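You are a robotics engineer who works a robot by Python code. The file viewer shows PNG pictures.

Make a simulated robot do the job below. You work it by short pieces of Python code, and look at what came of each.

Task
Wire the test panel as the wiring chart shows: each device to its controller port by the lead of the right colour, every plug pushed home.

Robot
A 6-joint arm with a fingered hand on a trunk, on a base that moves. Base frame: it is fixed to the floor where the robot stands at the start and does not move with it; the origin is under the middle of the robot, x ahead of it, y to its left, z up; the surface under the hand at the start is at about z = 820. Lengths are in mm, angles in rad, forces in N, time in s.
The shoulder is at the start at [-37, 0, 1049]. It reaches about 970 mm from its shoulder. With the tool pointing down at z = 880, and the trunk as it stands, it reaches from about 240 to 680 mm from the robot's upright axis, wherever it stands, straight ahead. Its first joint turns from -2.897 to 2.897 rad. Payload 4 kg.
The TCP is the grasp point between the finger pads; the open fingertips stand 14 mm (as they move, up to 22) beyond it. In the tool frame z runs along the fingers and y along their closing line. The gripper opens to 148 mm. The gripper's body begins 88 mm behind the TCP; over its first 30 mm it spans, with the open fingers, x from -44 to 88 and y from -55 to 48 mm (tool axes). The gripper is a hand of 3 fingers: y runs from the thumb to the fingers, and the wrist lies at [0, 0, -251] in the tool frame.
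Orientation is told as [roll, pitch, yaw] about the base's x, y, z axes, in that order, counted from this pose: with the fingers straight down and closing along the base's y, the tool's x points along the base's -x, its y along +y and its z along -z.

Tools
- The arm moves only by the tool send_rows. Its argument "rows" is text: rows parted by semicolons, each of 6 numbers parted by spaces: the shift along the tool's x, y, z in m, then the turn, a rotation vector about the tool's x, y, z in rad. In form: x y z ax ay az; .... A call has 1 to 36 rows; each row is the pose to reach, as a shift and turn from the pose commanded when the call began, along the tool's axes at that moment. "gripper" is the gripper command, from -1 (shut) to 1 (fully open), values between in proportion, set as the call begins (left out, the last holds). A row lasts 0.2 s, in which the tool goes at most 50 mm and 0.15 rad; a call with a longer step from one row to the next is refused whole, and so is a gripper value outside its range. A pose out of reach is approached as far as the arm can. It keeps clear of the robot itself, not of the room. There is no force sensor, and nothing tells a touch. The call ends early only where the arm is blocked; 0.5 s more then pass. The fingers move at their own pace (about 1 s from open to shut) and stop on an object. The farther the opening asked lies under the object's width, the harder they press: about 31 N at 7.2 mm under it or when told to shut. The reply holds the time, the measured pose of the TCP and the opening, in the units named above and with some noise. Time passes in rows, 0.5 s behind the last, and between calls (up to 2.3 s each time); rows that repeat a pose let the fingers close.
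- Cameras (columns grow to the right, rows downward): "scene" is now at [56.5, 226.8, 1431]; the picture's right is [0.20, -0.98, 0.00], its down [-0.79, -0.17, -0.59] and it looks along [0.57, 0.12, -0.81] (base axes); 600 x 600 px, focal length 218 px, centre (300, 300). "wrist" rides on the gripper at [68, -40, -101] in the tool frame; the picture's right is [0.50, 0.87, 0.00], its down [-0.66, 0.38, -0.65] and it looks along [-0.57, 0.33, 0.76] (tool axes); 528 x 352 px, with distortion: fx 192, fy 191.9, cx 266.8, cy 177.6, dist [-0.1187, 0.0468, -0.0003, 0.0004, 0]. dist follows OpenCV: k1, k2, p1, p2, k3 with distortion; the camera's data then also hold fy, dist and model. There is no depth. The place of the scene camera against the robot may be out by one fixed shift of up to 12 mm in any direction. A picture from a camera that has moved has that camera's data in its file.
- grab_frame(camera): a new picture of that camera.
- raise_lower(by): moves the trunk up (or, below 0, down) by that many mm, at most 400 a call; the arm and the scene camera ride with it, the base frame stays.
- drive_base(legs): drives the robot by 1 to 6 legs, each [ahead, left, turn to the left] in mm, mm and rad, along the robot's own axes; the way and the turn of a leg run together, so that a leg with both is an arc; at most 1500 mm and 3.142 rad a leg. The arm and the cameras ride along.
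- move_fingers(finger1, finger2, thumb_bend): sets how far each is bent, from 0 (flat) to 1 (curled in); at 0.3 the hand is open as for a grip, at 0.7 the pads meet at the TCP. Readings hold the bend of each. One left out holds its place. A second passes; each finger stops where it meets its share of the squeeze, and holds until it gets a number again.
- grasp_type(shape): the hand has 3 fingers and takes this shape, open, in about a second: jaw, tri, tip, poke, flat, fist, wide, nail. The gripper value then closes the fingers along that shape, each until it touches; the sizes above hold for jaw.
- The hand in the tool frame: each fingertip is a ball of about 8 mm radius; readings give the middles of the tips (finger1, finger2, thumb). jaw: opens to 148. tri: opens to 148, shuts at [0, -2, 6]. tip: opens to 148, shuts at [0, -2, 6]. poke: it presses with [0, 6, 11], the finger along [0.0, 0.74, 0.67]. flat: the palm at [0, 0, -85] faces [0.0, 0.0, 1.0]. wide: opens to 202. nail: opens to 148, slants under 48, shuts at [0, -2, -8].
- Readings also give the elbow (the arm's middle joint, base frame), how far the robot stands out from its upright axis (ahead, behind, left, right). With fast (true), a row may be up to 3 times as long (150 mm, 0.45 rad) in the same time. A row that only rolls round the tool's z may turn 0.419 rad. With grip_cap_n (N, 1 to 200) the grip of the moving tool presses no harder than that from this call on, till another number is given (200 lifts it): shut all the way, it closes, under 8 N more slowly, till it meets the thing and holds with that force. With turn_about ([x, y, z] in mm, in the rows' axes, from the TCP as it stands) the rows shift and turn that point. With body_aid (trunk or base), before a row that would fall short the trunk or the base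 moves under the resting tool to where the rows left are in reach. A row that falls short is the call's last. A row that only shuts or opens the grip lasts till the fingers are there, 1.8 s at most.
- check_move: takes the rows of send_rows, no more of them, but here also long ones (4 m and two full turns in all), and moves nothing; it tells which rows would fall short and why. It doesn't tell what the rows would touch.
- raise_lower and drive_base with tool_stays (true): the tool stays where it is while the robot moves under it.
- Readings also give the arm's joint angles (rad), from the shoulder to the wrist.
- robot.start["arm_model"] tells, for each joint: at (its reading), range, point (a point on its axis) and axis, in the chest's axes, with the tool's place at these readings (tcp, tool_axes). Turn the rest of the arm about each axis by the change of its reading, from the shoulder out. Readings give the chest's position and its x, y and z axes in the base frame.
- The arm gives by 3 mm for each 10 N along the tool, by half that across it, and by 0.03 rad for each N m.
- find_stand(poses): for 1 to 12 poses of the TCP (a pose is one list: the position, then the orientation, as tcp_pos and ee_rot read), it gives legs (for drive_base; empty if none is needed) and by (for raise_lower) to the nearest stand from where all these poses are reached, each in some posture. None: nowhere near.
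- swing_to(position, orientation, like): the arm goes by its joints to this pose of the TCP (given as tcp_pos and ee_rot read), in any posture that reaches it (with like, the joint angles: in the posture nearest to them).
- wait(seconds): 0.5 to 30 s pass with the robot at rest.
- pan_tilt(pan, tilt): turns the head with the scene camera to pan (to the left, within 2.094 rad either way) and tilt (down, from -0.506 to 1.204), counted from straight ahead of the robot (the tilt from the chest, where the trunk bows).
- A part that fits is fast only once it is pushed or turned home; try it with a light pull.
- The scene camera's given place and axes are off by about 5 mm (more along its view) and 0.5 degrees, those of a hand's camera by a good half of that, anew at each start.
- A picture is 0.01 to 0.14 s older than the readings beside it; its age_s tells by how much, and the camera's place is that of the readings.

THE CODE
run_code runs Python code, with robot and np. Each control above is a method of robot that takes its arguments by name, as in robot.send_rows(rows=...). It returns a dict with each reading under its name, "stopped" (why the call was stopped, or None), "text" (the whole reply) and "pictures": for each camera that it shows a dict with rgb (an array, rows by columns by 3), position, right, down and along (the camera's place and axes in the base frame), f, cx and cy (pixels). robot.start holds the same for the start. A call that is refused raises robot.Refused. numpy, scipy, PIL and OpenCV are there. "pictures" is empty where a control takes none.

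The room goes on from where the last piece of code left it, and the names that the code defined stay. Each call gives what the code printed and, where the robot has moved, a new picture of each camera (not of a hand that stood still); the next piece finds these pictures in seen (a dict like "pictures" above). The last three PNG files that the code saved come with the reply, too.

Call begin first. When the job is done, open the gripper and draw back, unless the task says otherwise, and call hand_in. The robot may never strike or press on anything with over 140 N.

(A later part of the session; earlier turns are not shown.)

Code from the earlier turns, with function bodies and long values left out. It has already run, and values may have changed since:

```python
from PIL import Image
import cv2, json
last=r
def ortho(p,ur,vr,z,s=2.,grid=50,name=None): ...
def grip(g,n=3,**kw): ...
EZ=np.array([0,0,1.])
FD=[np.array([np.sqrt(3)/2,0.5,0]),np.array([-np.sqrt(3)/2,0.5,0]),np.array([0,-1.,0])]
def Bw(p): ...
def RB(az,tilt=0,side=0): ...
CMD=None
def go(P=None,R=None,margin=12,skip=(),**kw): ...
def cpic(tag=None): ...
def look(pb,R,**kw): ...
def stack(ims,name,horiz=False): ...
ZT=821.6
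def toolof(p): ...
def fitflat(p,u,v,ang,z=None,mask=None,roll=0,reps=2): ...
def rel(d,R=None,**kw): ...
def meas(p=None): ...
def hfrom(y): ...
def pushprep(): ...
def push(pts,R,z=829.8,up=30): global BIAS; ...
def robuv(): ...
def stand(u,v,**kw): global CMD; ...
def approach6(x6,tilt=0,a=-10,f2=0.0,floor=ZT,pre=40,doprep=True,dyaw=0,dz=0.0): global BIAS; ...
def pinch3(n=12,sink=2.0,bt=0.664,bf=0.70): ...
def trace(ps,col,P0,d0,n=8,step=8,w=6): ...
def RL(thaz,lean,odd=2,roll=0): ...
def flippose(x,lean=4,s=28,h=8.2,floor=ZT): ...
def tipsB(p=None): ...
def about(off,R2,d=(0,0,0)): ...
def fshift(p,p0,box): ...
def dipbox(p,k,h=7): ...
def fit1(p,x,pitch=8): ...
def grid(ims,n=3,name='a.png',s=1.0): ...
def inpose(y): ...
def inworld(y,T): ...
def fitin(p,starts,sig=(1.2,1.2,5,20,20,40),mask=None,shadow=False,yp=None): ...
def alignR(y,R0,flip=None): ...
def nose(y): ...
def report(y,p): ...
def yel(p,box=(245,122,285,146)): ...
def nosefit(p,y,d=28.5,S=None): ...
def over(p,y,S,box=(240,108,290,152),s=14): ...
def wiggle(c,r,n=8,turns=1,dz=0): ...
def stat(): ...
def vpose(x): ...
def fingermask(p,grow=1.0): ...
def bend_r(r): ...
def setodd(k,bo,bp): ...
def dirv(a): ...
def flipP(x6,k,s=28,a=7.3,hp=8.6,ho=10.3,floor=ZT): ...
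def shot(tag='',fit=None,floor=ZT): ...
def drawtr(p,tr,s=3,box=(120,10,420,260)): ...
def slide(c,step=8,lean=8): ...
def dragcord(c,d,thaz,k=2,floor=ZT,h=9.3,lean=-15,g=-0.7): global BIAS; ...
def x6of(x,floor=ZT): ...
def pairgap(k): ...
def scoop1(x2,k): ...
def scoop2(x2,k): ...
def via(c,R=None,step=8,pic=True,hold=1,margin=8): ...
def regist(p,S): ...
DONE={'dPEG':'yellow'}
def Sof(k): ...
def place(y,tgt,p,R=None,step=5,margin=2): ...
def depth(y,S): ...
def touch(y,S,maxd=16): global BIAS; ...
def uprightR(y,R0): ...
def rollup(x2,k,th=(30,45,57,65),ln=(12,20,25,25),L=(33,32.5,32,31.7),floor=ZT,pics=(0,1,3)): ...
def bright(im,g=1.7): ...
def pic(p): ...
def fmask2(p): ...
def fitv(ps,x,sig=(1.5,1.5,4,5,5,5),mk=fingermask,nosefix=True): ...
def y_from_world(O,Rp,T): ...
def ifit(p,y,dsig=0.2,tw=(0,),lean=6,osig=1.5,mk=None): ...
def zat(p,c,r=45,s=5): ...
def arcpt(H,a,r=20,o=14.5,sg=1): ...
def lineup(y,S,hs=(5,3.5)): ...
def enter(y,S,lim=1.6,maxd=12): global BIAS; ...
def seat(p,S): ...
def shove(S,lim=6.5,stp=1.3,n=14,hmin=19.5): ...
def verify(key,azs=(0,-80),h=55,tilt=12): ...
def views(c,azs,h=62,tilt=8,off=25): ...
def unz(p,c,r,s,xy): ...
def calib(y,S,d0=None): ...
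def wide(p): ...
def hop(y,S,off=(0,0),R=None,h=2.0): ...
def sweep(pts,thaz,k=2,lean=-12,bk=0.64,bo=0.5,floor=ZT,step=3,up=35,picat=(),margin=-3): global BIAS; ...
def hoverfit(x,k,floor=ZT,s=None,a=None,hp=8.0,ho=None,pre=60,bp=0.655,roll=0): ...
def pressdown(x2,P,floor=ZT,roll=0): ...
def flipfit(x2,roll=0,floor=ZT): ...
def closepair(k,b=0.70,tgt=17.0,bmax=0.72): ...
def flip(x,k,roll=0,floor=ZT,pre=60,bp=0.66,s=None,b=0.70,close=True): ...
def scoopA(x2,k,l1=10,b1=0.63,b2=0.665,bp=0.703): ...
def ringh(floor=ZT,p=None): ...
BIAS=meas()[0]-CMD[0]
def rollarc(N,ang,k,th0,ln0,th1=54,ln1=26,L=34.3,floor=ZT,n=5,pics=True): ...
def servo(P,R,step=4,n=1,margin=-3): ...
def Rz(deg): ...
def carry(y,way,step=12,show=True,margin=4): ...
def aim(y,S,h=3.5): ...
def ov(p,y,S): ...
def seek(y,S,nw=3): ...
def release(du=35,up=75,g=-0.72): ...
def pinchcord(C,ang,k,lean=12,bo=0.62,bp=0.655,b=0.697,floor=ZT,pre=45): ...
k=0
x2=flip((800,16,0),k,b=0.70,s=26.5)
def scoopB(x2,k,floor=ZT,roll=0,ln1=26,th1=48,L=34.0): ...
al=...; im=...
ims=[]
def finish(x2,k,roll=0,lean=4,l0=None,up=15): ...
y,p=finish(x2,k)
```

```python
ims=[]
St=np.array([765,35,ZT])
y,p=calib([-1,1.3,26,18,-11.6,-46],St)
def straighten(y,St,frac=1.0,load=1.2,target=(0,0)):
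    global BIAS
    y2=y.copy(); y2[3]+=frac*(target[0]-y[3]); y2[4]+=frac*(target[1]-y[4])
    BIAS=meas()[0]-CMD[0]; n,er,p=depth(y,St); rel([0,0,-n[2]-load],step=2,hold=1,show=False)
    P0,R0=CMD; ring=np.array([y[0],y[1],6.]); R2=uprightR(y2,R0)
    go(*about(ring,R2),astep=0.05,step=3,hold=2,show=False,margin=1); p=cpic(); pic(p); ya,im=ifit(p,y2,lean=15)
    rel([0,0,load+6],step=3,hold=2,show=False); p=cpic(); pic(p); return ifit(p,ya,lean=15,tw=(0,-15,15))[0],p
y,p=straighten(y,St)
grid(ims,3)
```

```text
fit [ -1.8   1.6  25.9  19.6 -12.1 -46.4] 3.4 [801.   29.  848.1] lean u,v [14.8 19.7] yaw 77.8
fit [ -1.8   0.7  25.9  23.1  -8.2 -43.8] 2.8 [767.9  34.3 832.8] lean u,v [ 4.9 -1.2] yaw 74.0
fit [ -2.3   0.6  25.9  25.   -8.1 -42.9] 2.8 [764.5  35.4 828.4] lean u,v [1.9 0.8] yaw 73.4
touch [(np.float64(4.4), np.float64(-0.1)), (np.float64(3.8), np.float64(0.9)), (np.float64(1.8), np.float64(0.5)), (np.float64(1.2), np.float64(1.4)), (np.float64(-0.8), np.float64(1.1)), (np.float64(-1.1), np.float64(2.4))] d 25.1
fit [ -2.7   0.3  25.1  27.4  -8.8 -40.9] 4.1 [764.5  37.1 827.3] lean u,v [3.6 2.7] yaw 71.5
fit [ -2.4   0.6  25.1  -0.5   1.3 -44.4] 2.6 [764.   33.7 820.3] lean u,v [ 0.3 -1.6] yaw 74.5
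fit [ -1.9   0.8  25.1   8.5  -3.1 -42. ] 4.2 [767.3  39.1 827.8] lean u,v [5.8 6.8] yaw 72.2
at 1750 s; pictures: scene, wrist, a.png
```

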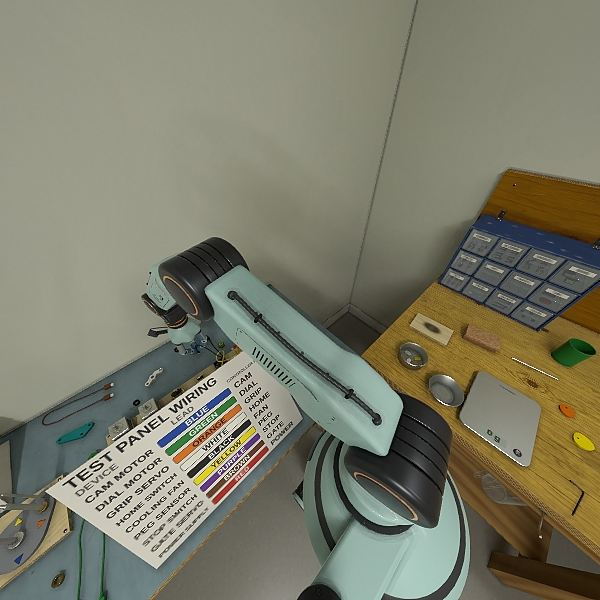

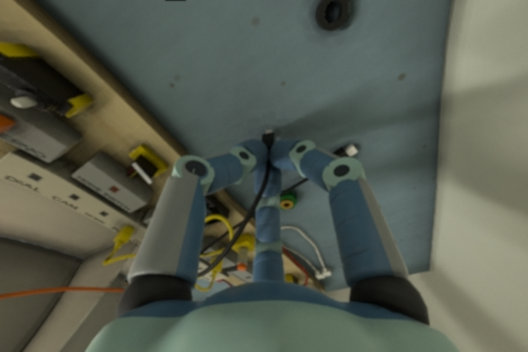

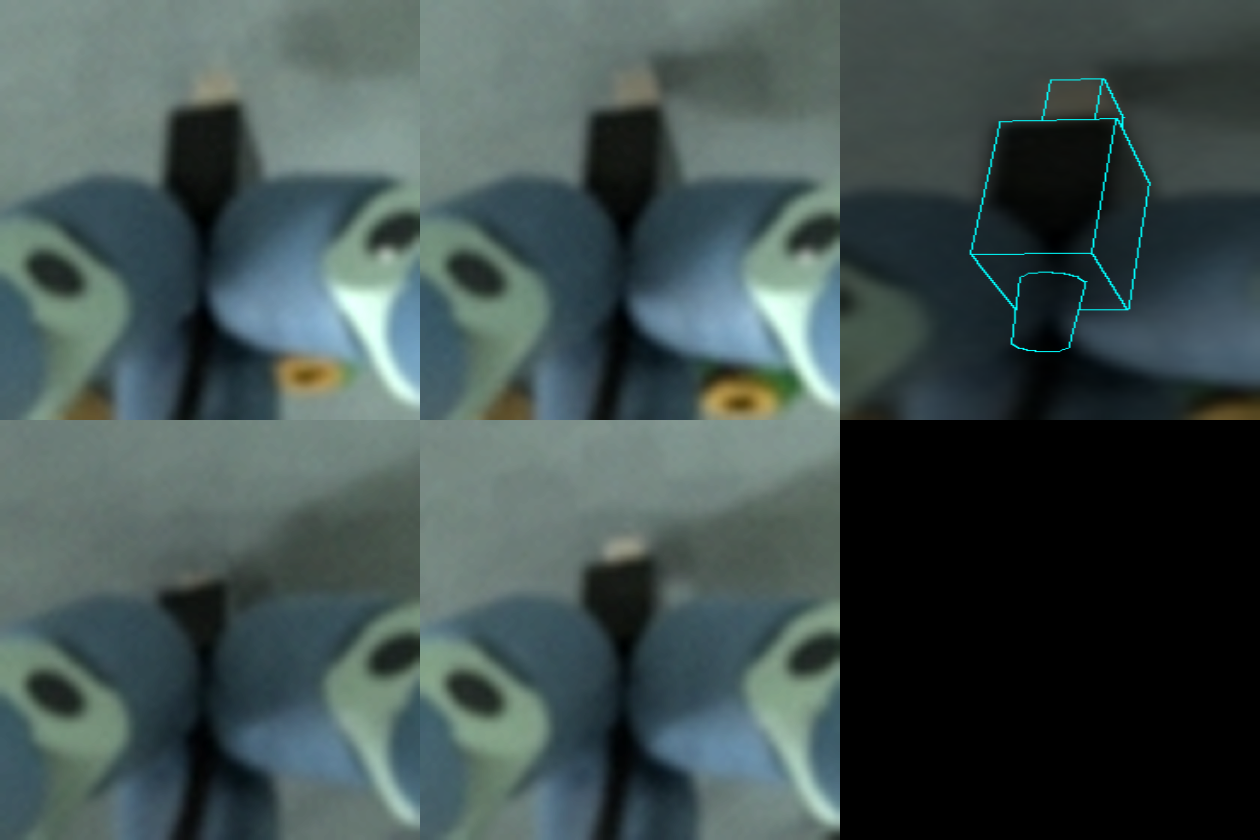

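```python
ims=[]
y,p=calib(y,St); ims=[]
S=Sof('dFAN')
p=carry(y,[(745,30,895,15),(690,15,920,60),(612,-10,915,108)])
y,im=ifit(p,y,tw=(0,-20,20),lean=10); pic(p)
grid(ims,2)
```

```text
fit [ -2.    1.   25.    8.9  -3.7 -41.2] 4.4 [767.3  39.2 827.9] lean u,v [5.8 7.5] yaw 71.5
fit [ -1.8   0.4  25.   10.   -2.4 -42. ] 2.2 [765.7  36.4 830.9] lean u,v [ 1.6 -0.3] yaw 72.2
fit [ -1.7   0.   25.    9.7  -1.5 -41.5] 2.6 [765.5  33.5 828.6] lean u,v [ 0.2 -1. ] yaw 71.7
touch [(np.float64(4.1), np.float64(-1.6)), (np.float64(4.1), np.float64(0.0)), (np.float64(0.8), np.float64(-1.7)), (np.float64(-0.1), np.float64(-0.9)), (np.float64(-0.7), np.float64(0.1)), (np.float64(-1.1), np.float64(1.2)), (np.float64(-1.6), np.float64(2.3)), (np.float64(-2.5), np.float64(3.1))] d 22.9
fit [ -2.4   0.   22.9  15.3  -0.5 -45. ] 4.3 [767.6  33.7 826.9] lean u,v [5.5 0.9] yaw 75.6
fit [ -1.3   0.1  22.9  13.8  -1.6 -43.9] 6.0 [611.6 -11.4 913.6] lean u,v [ 0.5 -1.9] yaw 2.2
Traceback (most recent call last):
  File "code262", line 6, in <module>
    grid(ims,2)
    ~~~~^^^^^^^
  File "code105", line 6, in grid
    rows=[np.hstack(ims[i:i+n]) for i in range(0,len(ims),n)];
          ~~~~~~~~~^^^^^^^^^^^^
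ValueError: all the input array dimensions except for the concatenation axis must match exactly, but along dimension 0, the array at index 0 has size 528 and the array at index 1 has size 420
at 1764 s; pictures: scene, wrist
```

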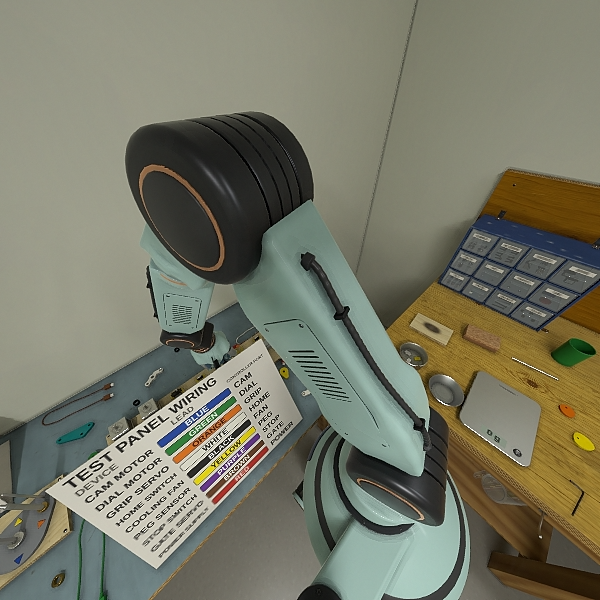

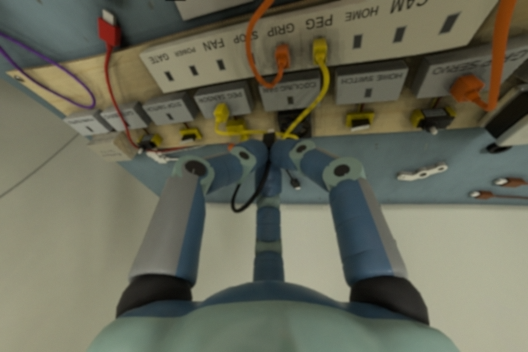

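```python
def grid(ims,n=3,name='a.png',s=1.0):
    rows=[]
    for i in range(0,len(ims),n):
        h=max(a.shape[0] for a in ims[i:i+n]); rows.append(np.hstack([np.pad(a,((0,h-a.shape[0]),(0,0),(0,0))) for a in ims[i:i+n]]))
    if s!=1: rows=[cv2.resize(r,None,fx=s,fy=s,interpolation=cv2.INTER_AREA) for r in rows]
    stack(rows,name)
ims=[]; y[2]=23.5
p=place(y,np.array([612,-10,875.]),p); y,im=ifit(p,y); pic(p); print(last['joint angles'])
p=place(y,np.array([616,-6,861.]),p); y,im=ifit(p,y); pic(p); print(last['joint angles'])
p=place(y,S+[0,0,6],p); y,im=ifit(p,y); pic(p); wide(p)
grid(ims,3)
```

```text
fit [ -1.4   0.9  23.5  13.2  -2.1 -46.9] 5.9 [612.6 -10.1 875.2] lean u,v [ 0.  -1.1] yaw 3.0
[-0.307, 0.541, 0.0, 2.098, -0.663, 0.365, 0.113]
fit [ -1.3   0.6  23.5  11.8  -2.4 -45. ] 1.9 [616.9  -4.8 861. ] lean u,v [ 0.8 -0.9] yaw -1.5
[-0.305, 0.579, 0.0, 2.073, -0.649, 0.347, 0.15]
fit [ -1.2   0.6  23.5  10.4  -3.9 -42.2] 4.7 [619.3  -2.  856.5] lean u,v [-0.3 -2.2] yaw -2.7
at 1769 s; pictures: scene, wrist, a.png
```

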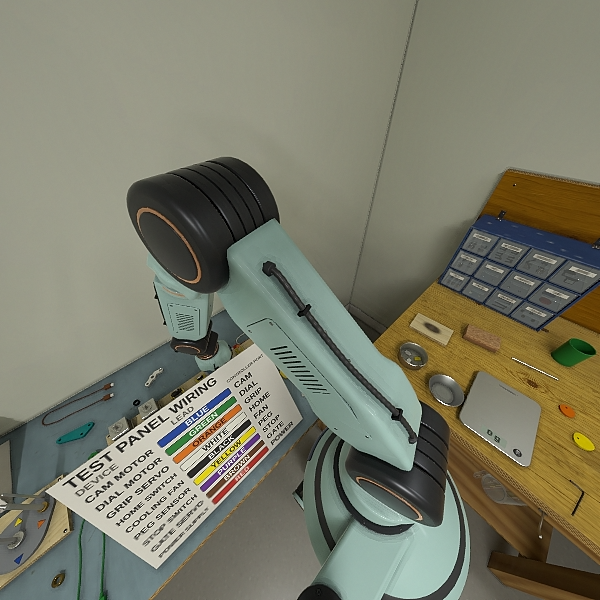

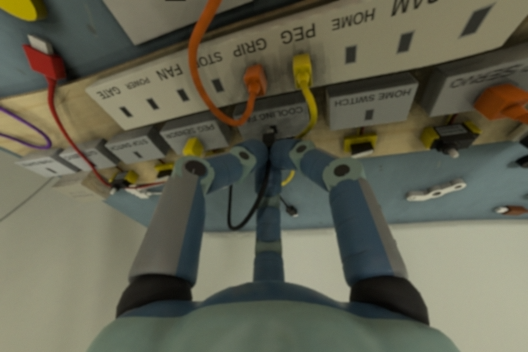

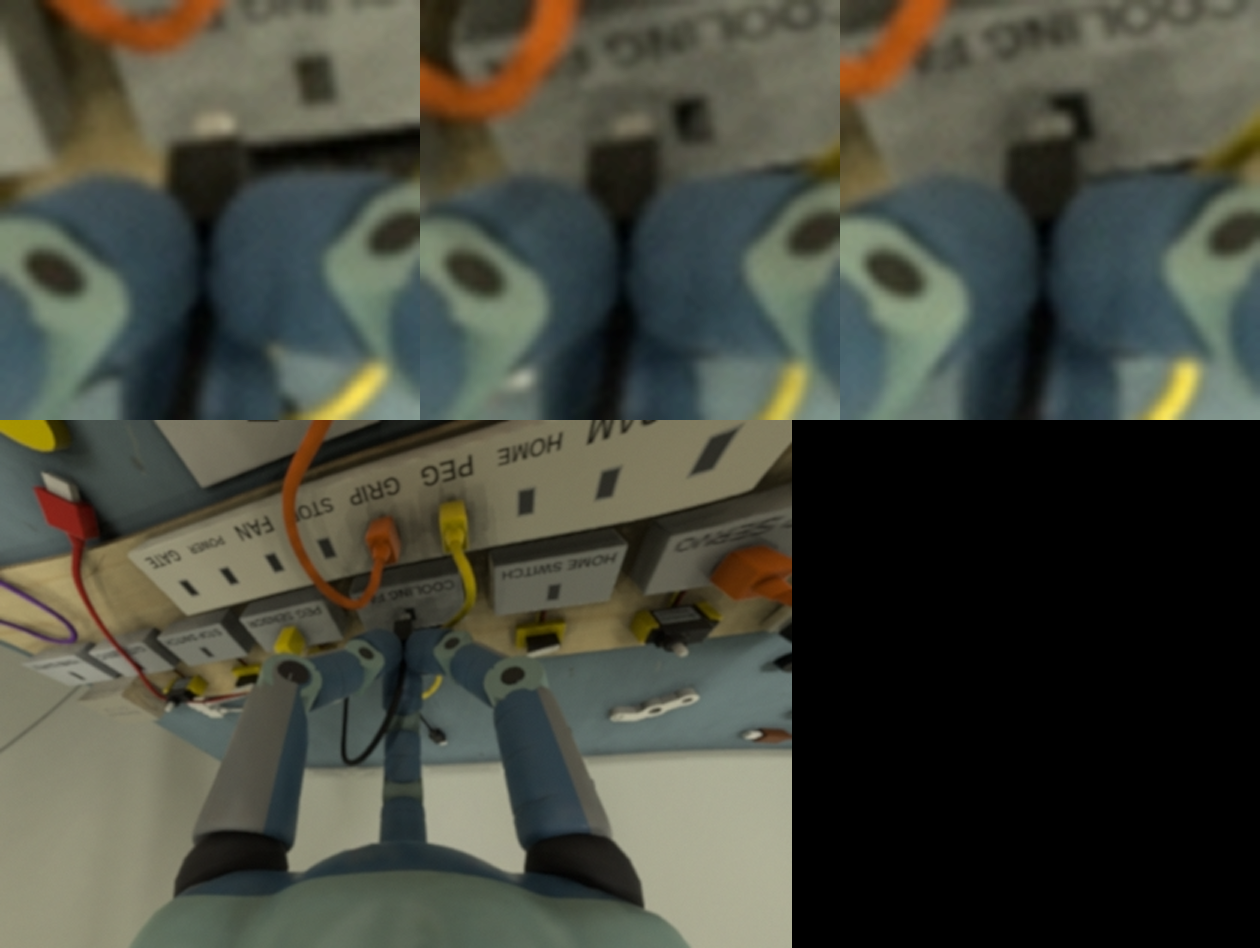

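```python
ims=[]
y=np.array([-1.3,0.6,23.5,11.5,-2.7,-44.5])
o,p=aim(y,S); ov(p,y,S+o); y1,im=ifit(p,y,lean=4,osig=0.8)
n,er,p=seek(y,S+o); ov(p,y,S+o); y1,im=ifit(p,y,lean=4,osig=0.8)
grid(ims,3)
```

```text
aim resid [-0.3  0.2  0. ] o [1.2 0.5 0. ] 4
fit [ -1.2   0.6  23.5  10.7  -3.2 -46.1] 4.6 [622.5   0.1 858.2] lean u,v [ 0.3 -1. ] yaw 1.7
enter [(3.9, -0.1), (2.2, -0.3), (1.7, 0.8), (-0.0, 0.6), (0.1, 2.2)] xy [-1.1 -0.9]
wig [-0.3 -2.2 -2.3] [-0.1 -2.1  0.6]
fit [ -1.5   0.8  23.5  10.2  -0.5 -40.3] 2.5 [622.9  -1.4 850.8] lean u,v [2.5 0.4] yaw -3.9
at 1775 s; pictures: scene, wrist, a.png
```

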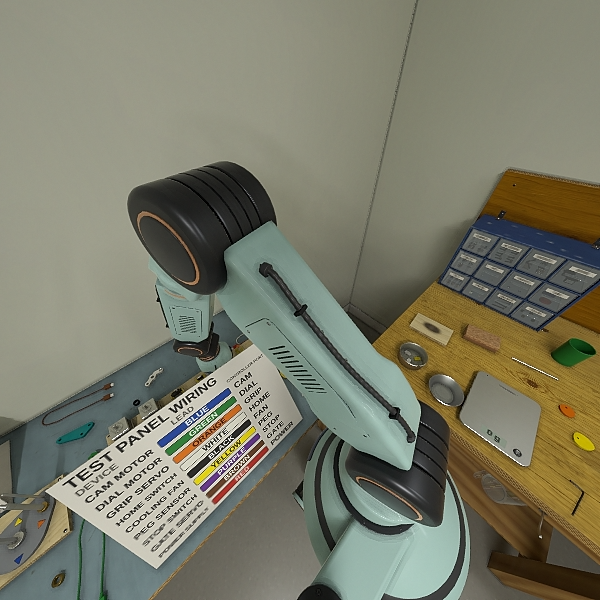

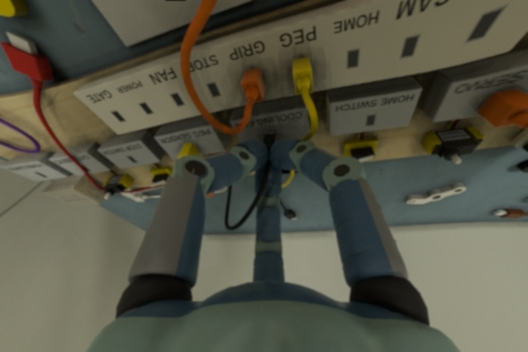

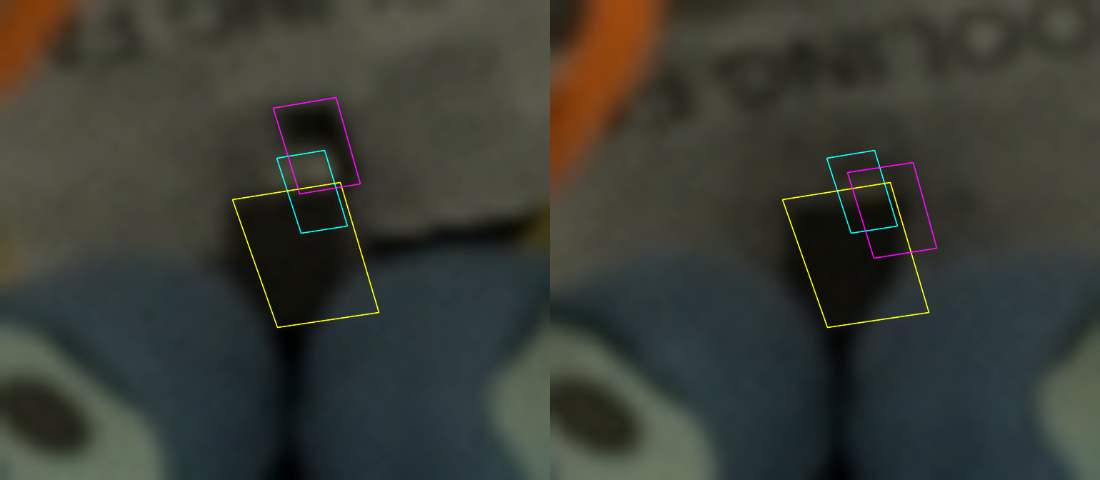

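```python
ims=[]
print(regist(p,S))
rel(Bw([0,0.6,0]),show=False)
h,er,p=shove(S,n=18); x,im=seat(p,S); pic(p)
grid(ims,4)
```

```text
(array([ 0.6, -1.2,  0. ]), 4)
shove [(28.4, 1.2), (28.6, 2.8), (27.5, 3.0), (27.2, 4.0), (25.2, 3.2), (23.3, 2.6), (21.9, 2.6), (21.9, 3.8), (22.0, 5.2), (22.1, 6.6)] er [-1.9 -0.5  6.6]
shoulder h 0.2 off [0.  0.1] ang [-0.9 -0.7 -0. ] e 2.3 ring h 22.6
at 1781 s; pictures: scene, wrist, a.png
```

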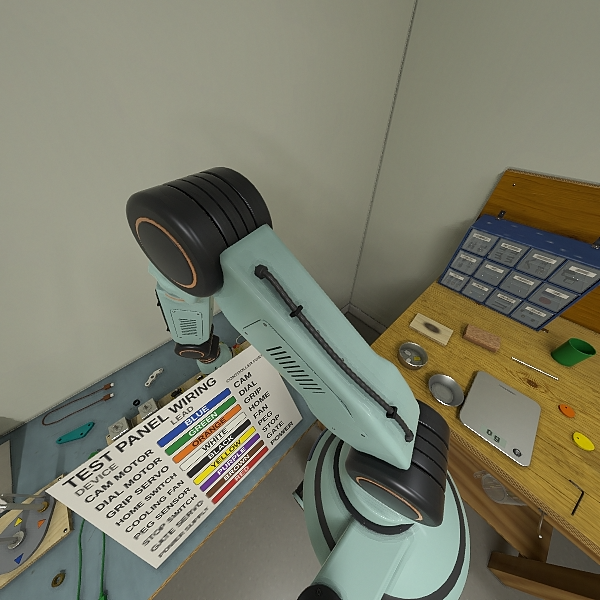

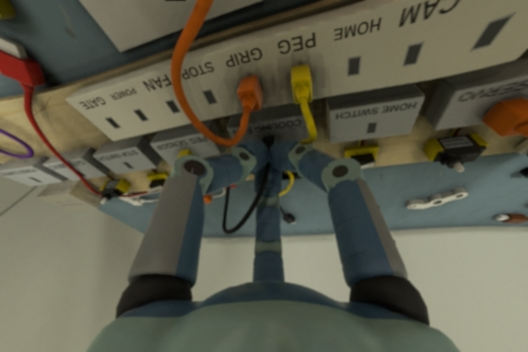

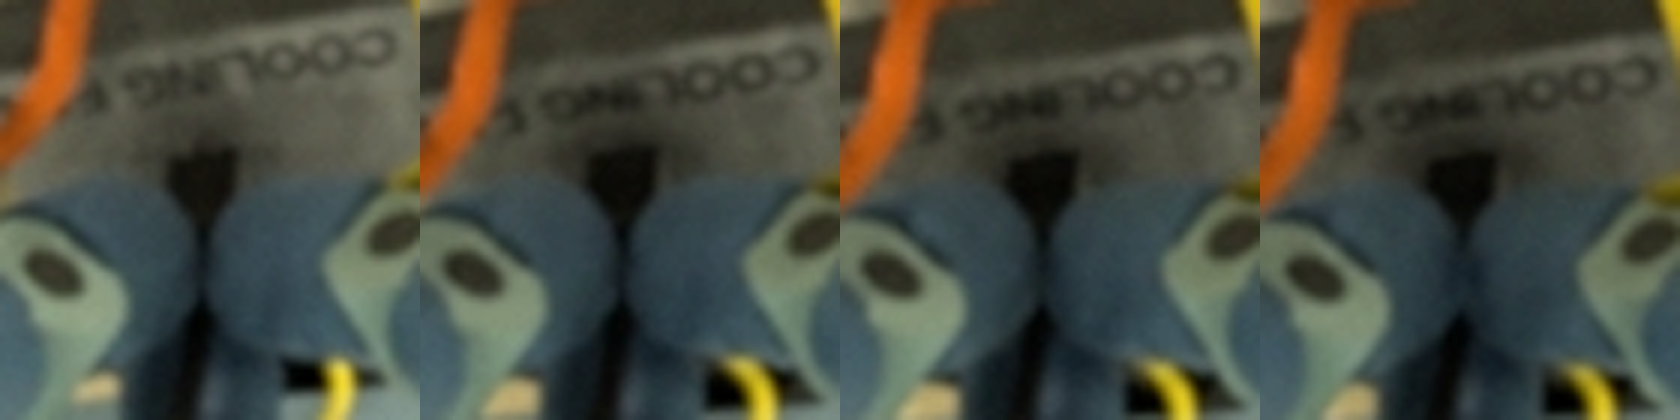

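```python
ims=[]
release(du=15,up=85); DONE['dFAN']='black'
grip(-0.3,3)
look([720,-10,990],RB(-10,0)); wide(cpic())
ps=views([790,-15,ZT],(0,-80),h=75)
ims.append(np.hstack([ortho(q,(690,870),(-70,40),ZT+4,s=3,grid=20) for q in ps]))
grid(ims,2)
x,e,im=fitflat(ps[0],823,-11,14,mask=fingermask(ps[0]),reps=3); print(x,e)
```

```text
[820.2 -13.7  20.7] 4.5487027525295085
at 1793 s; pictures: scene, wrist, a.png
```

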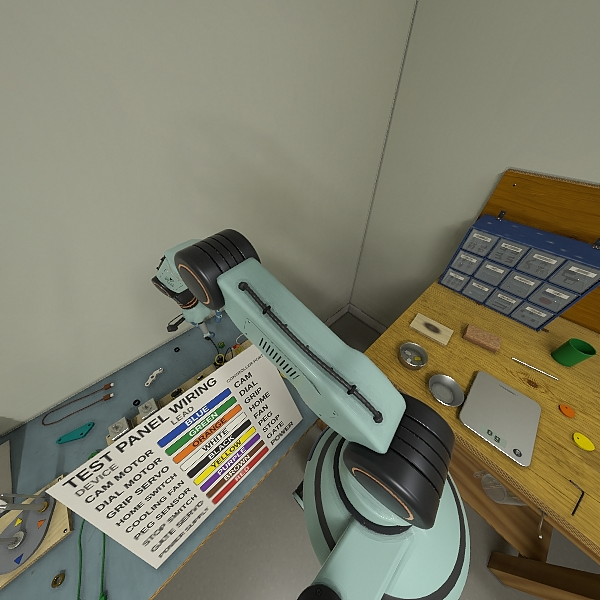

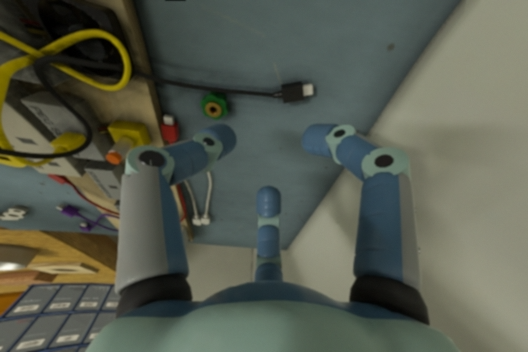

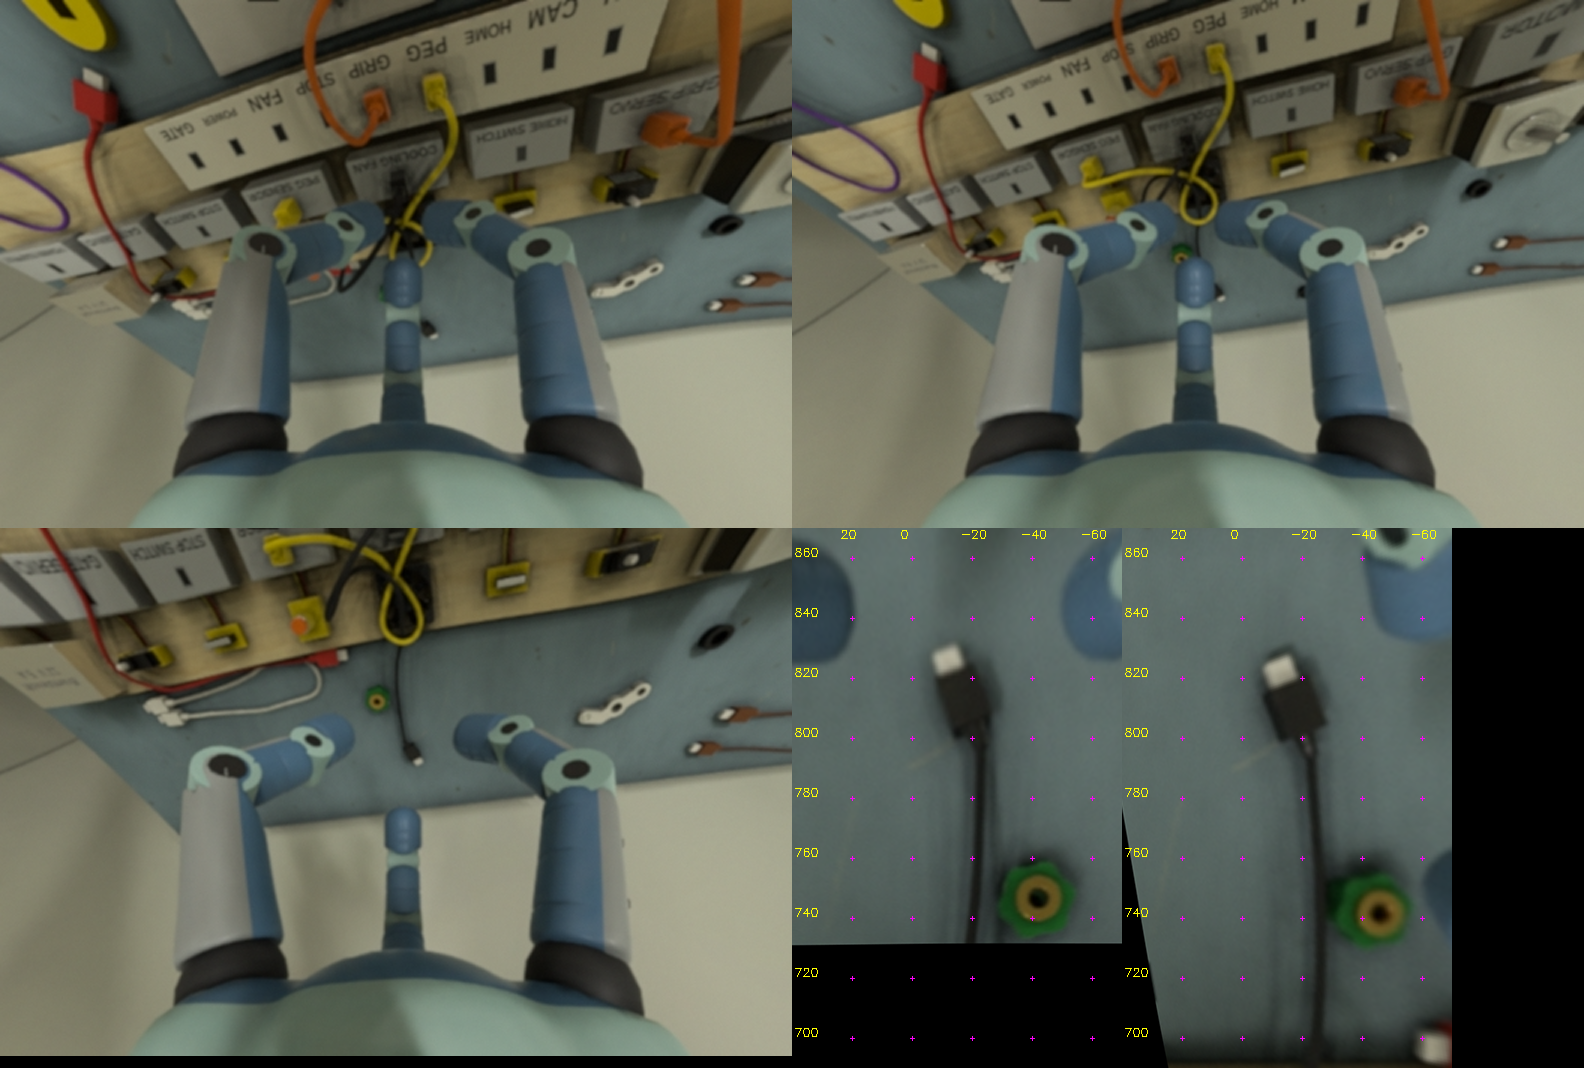

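```python
look([680,-150,1020],RB(-60,0))
p1=look([520,-260,990],RB(-90,0)); p2=look([500,-290,940],RB(-120,0)); print(last['joint angles']); p3=look([520,-300,940],RB(-190,0))
stack([ortho(q,(350,660),(-400,-130),ZT+4,s=2.2) for q in (p1,p2,p3)],'a.png',True)
```

```text
[0.511, 0.417, 0.0, 2.206, 0.087, 0.454, 0.457]
at 1801 s; pictures: scene, wrist, a.png
```

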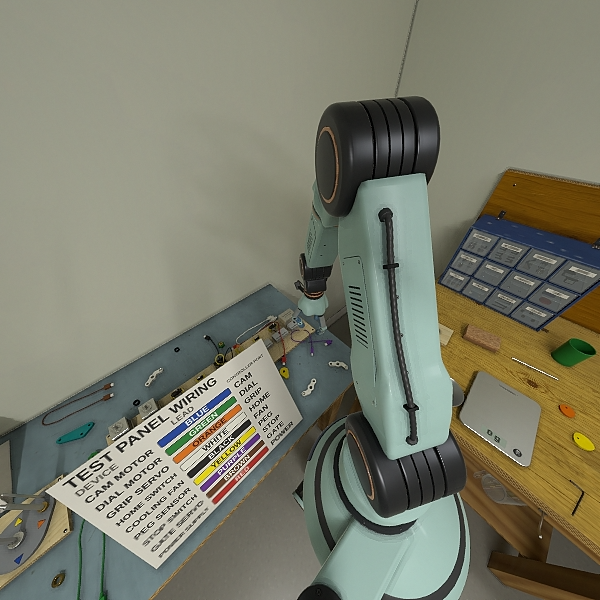

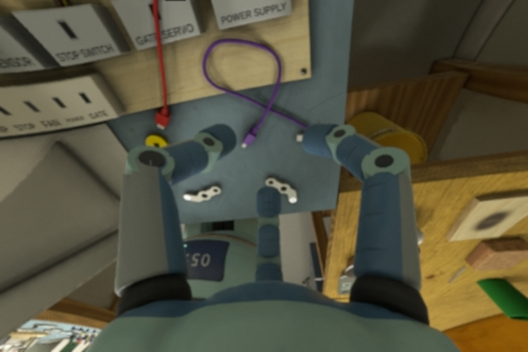

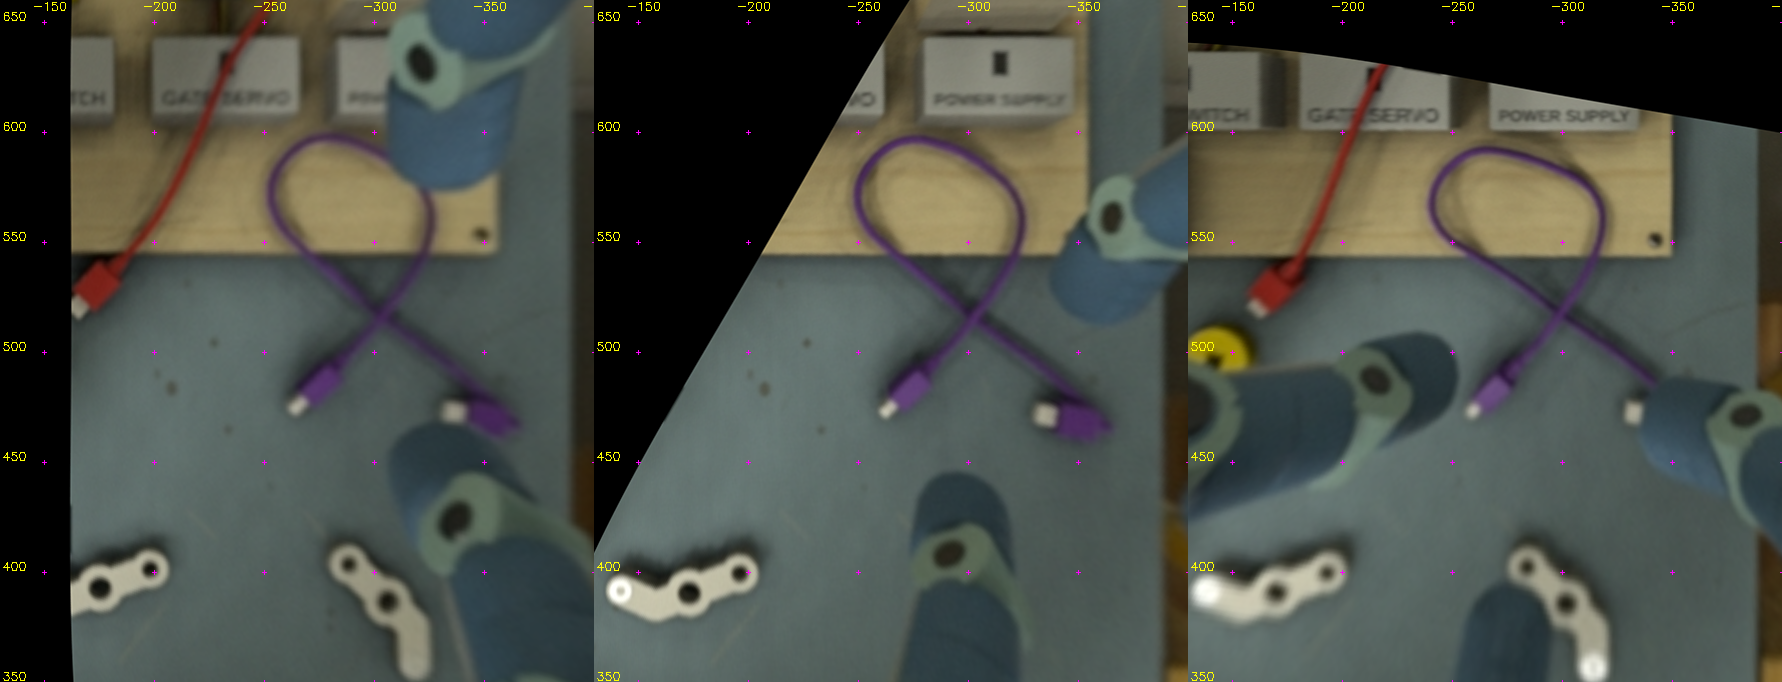

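```python
ims=[]; k=0
look([500,-280,945],RB(-90,0)); p=look([495,-270,900],RB(10,0))
x,e,im=fitflat(p,478,-267,136,roll=90,mask=fingermask(p),reps=3); print(x,e)
x2=flip(x,k,roll=90,b=0.70,s=26.5,pre=0)
grid([bright(i,1.3) for i in ims],3)
```

```text
[ 480.4 -265.8  139.3] 3.601731408787139
fit [ 480.7 -265.3  140.7] 5.3
resid [-0.2  0.6 -5.6]
down [14.9  8.6  8.7] [0.56, 0.66, 0.66] 
pair gap 13.4 [17.4  9.3 11.4] [0.56, 0.69, 0.71]
at 1815 s; pictures: scene, wrist, a.png
```

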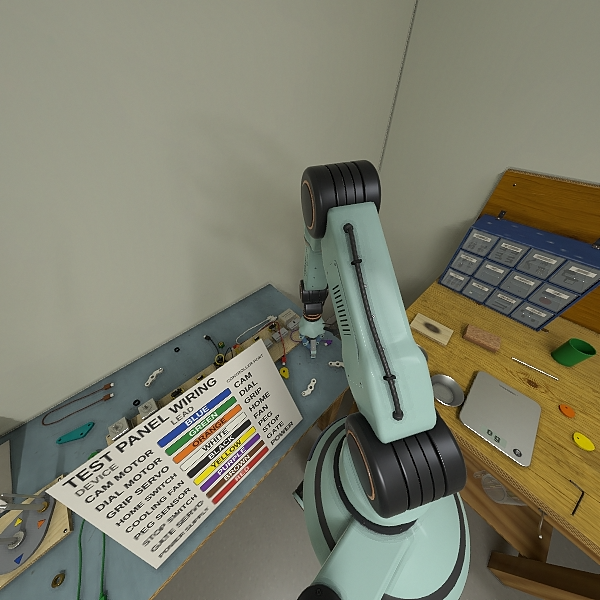

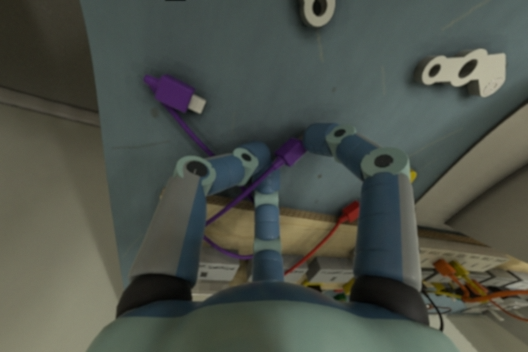

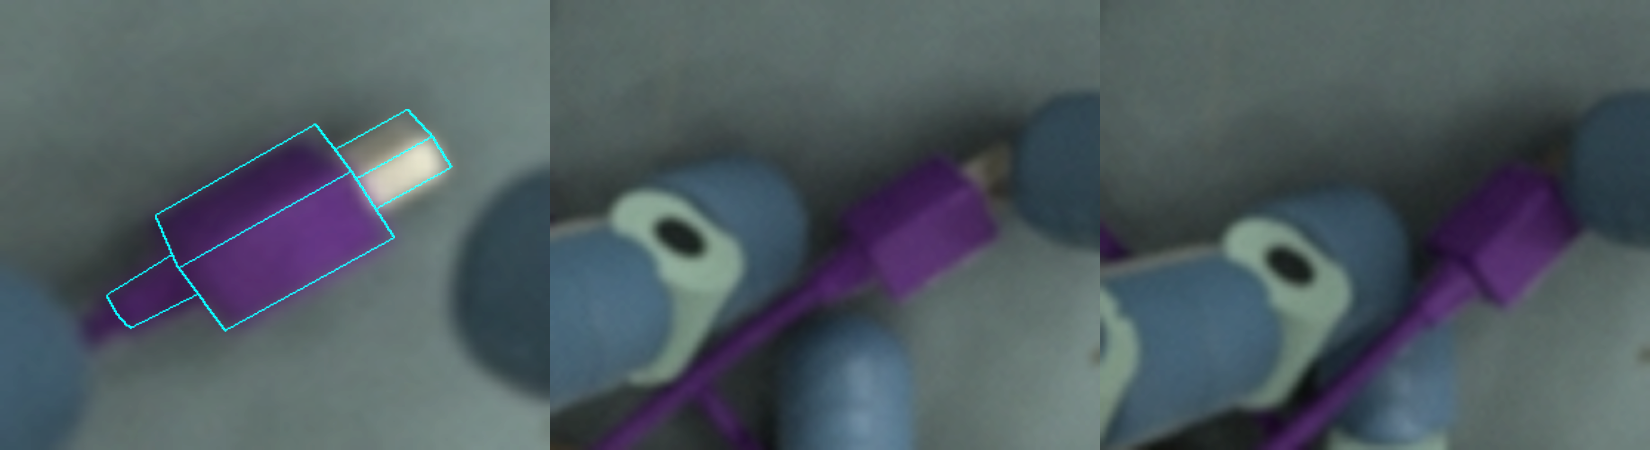

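```python
ims=[]; m=-FD[k]*4.7+EZ*6
N=x2[:2]+dirv(x2[2])[:2]*9.5
rollarc(N,x2[2],k,17,11,th1=45,ln1=30,L=33.5,pics=False)
go(*about(m,RL(x2[2],46,k),(0,0,2)),astep=0.05,step=4,hold=1,show=False,margin=3); p=shot('lean')
def vfit(p,k,roll=0):
    t0={0:-60,2:0,1:60}[k]+roll; c=FD[k][:2]*2.0
    y,e,im,al=fitin(p,[(c[0],c[1],d,FD[k][0]*l,FD[k][1]*l,t0+t) for d in (26,30) for l in (10,30) for t in (-20,20)],mask=fmask2(p),sig=(1.2,1.2,6,20,20,40))
    for a in al[:3]: print(a)
    ims.append(cv2.resize(im[:,:im.shape[1]//2],(450,450))); print(report(y,p)); return y
y=vfit(p,k,90)
grid([bright(i,1.3) for i in ims],3)
```

```text
top gap 12.3 [42.2 24.2 23.5] [0.56, 0.71, 0.69] 
lean [53.5 26.8 26.3] [0.56, 0.71, 0.69] 
(np.float64(5.3), [2.5, 1.1, 33.0, -2.7, -5.6, 73.0])
(np.float64(5.3), [2.0, 1.7, 34.1, -2.6, -6.0, 73.2])
(np.float64(5.3), [2.1, 1.6, 34.0, -2.7, -5.8, 72.7])
(array([ 463.2, -254.8,  822.6]), 'lean u,v', array([-31.2,  21.1]), 'yaw', np.float64(-88.7))
at 1820 s; pictures: scene, wrist, a.png
```

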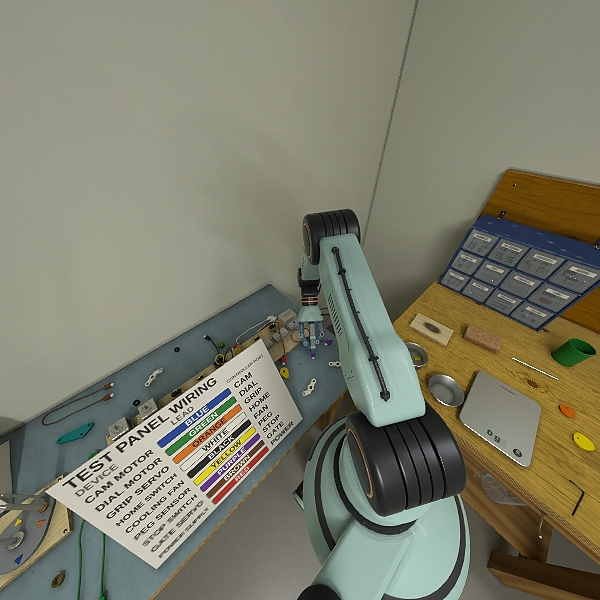

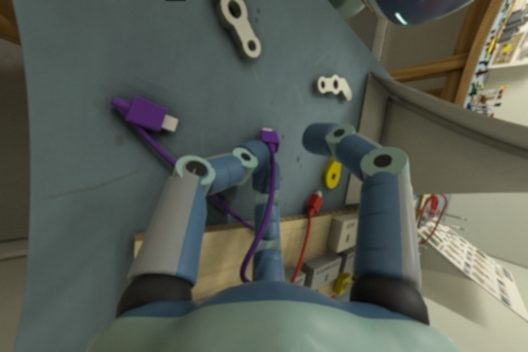

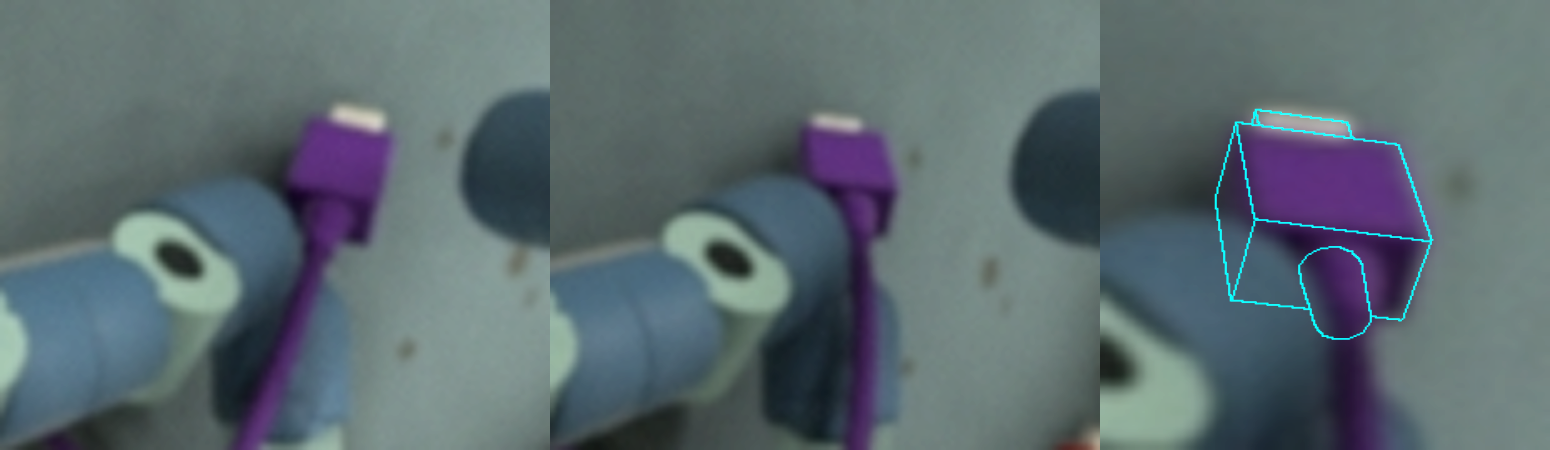

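```python
ims=[]
ax=inworld(y,toolof(p))[1][:,0]
for i in range(2):
    go(CMD[0]+ax*3.0+[0,0,-1.2],step=2,hold=1,show=False,margin=0); p=shot('s'); y=vfit(p,k,90)
grid([bright(i,1.3) for i in ims],4)
```

```text
s [49.4 22.8 22.2] [0.56, 0.71, 0.69] 
(np.float64(7.2), [1.8, 1.7, 34.6, 2.5, -2.6, 69.3])
(np.float64(7.2), [1.7, 1.8, 34.6, 2.6, -2.7, 69.3])
(np.float64(7.2), [3.0, 0.7, 32.3, 2.3, -2.0, 68.2])
(array([ 459.1, -250.3,  820.4]), 'lean u,v', array([-34.5,  23.9]), 'yaw', np.float64(-87.9))
s [45.5 18.9 18.4] [0.56, 0.71, 0.69] 
(np.float64(7.1), [1.3, 2.9, 35.8, 8.5, 2.5, 60.6])
(np.float64(7.2), [2.3, 2.2, 34.2, 8.3, 2.9, 60.9])
(np.float64(7.2), [1.8, 2.6, 35.1, 8.4, 2.6, 60.6])
(array([ 456.6, -244.9,  820. ]), 'lean u,v', array([-37.4,  28.1]), 'yaw', np.float64(-84.2))
at 1822 s; pictures: scene, wrist, a.png
```

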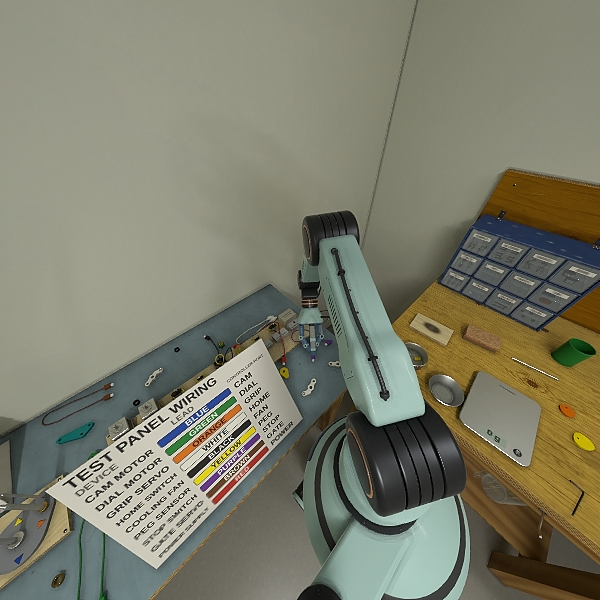

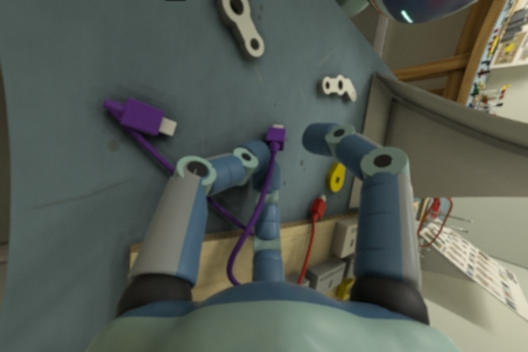

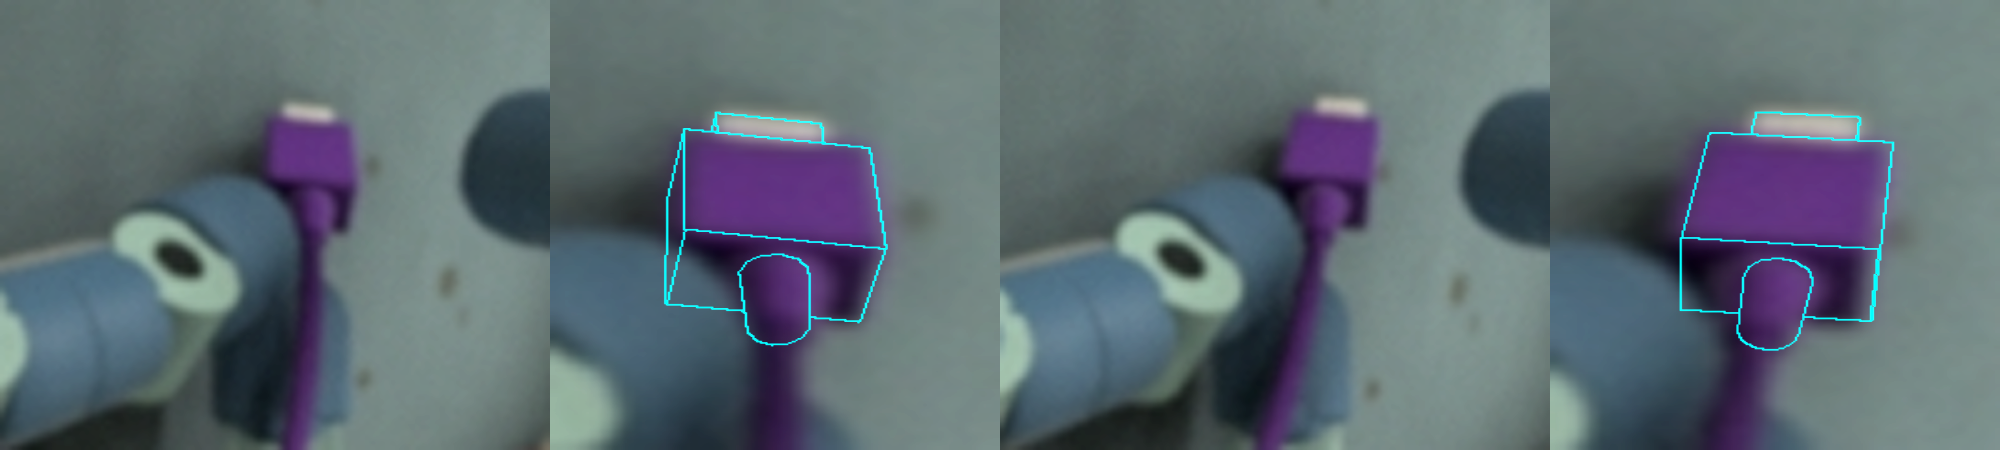

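```python
ims=[]
rel([0,0,3],step=2,show=False)
setodd(k,0.66,None); shot('odd')
y,p=finish(x2,k,roll=115)
St=np.array([470,-255,ZT])
y[2]=29; y,p=calib(y,St)
grid([bright(i,1.2) for i in ims],4)
```

```text
odd [39.4 22.1 22.3] [0.63, 0.71, 0.7] 
c [32.9 21.7 22. ] [0.68, 0.69, 0.69] 
held [52.4 52.1 52. ] [0.69, 0.69, 0.69] 
(np.float64(3.4), [1.8, -0.4, 30.8, 5.3, -7.5, 77.2])
(np.float64(3.4), [1.9, -0.4, 30.7, 5.2, -7.6, 77.2])
(np.float64(3.4), [1.8, -0.4, 31.0, 5.0, -7.3, 77.2])
(np.float64(3.5), [1.9, -0.4, 30.8, 5.0, -7.5, 77.2])
(array([ 478.4, -273.4,  835.2]), 'lean u,v', array([-9.5, -4. ]), 'yaw', np.float64(-85.6))
fit [ 3.3 -1.  29.1  3.6 -7.8 78.7] 3.4 [ 478.1 -273.8  836.8] lean u,v [-7.9 -4.5] yaw -87.1
fit [ 3.1 -1.2 29.1  7.9 -7.4 83.5] 3.7 [ 466.3 -254.   831.5] lean u,v [-4.1  1. ] yaw 88.0
Traceback (most recent call last):
  File "code271", line 6, in <module>
    y[2]=29; y,p=calib(y,St)
                 ~~~~~^^^^^^
  File "code204", line 7, in calib
    p=place(y,S+[0,0,6],p,uprightR(y,CMD[1])); y,im=ifit(p,y)
  File "code143", line 19, in place
    go(*about(nose(y),R,Bw(tgt-n)),step=step,astep=0.08,hold=3,show=False,margin=margin); return cpic()
    ~~^^^^^^^^^^^^^^^^^^^^^^^^^^^^^^^^^^^^^^^^^^^^^^^^^^^^^^^^^^^^^^^^^^^^^^^^^^^^^^^^^^
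  File "code23", line 17, in go
    if not s['ok'] or s['clear'][0]<margin: raise RuntimeError('path check: %s'%s)
                                            ^^^^^^^^^^^^^^^^^^^^^^^^^^^^^^^^^^^^^^
RuntimeError: path check: {'ok': np.False_, 'why': '', 'q': array([ 0.6,  0.5,  0. ,  2.4,  1.2,  0.2, -3.2]), 'clear': (40.1, 'table', 'tip'), 'jm': np.float64(-0.18), 'dq': np.float64(0.26)}
at 1831 s; pictures: scene, wrist
```

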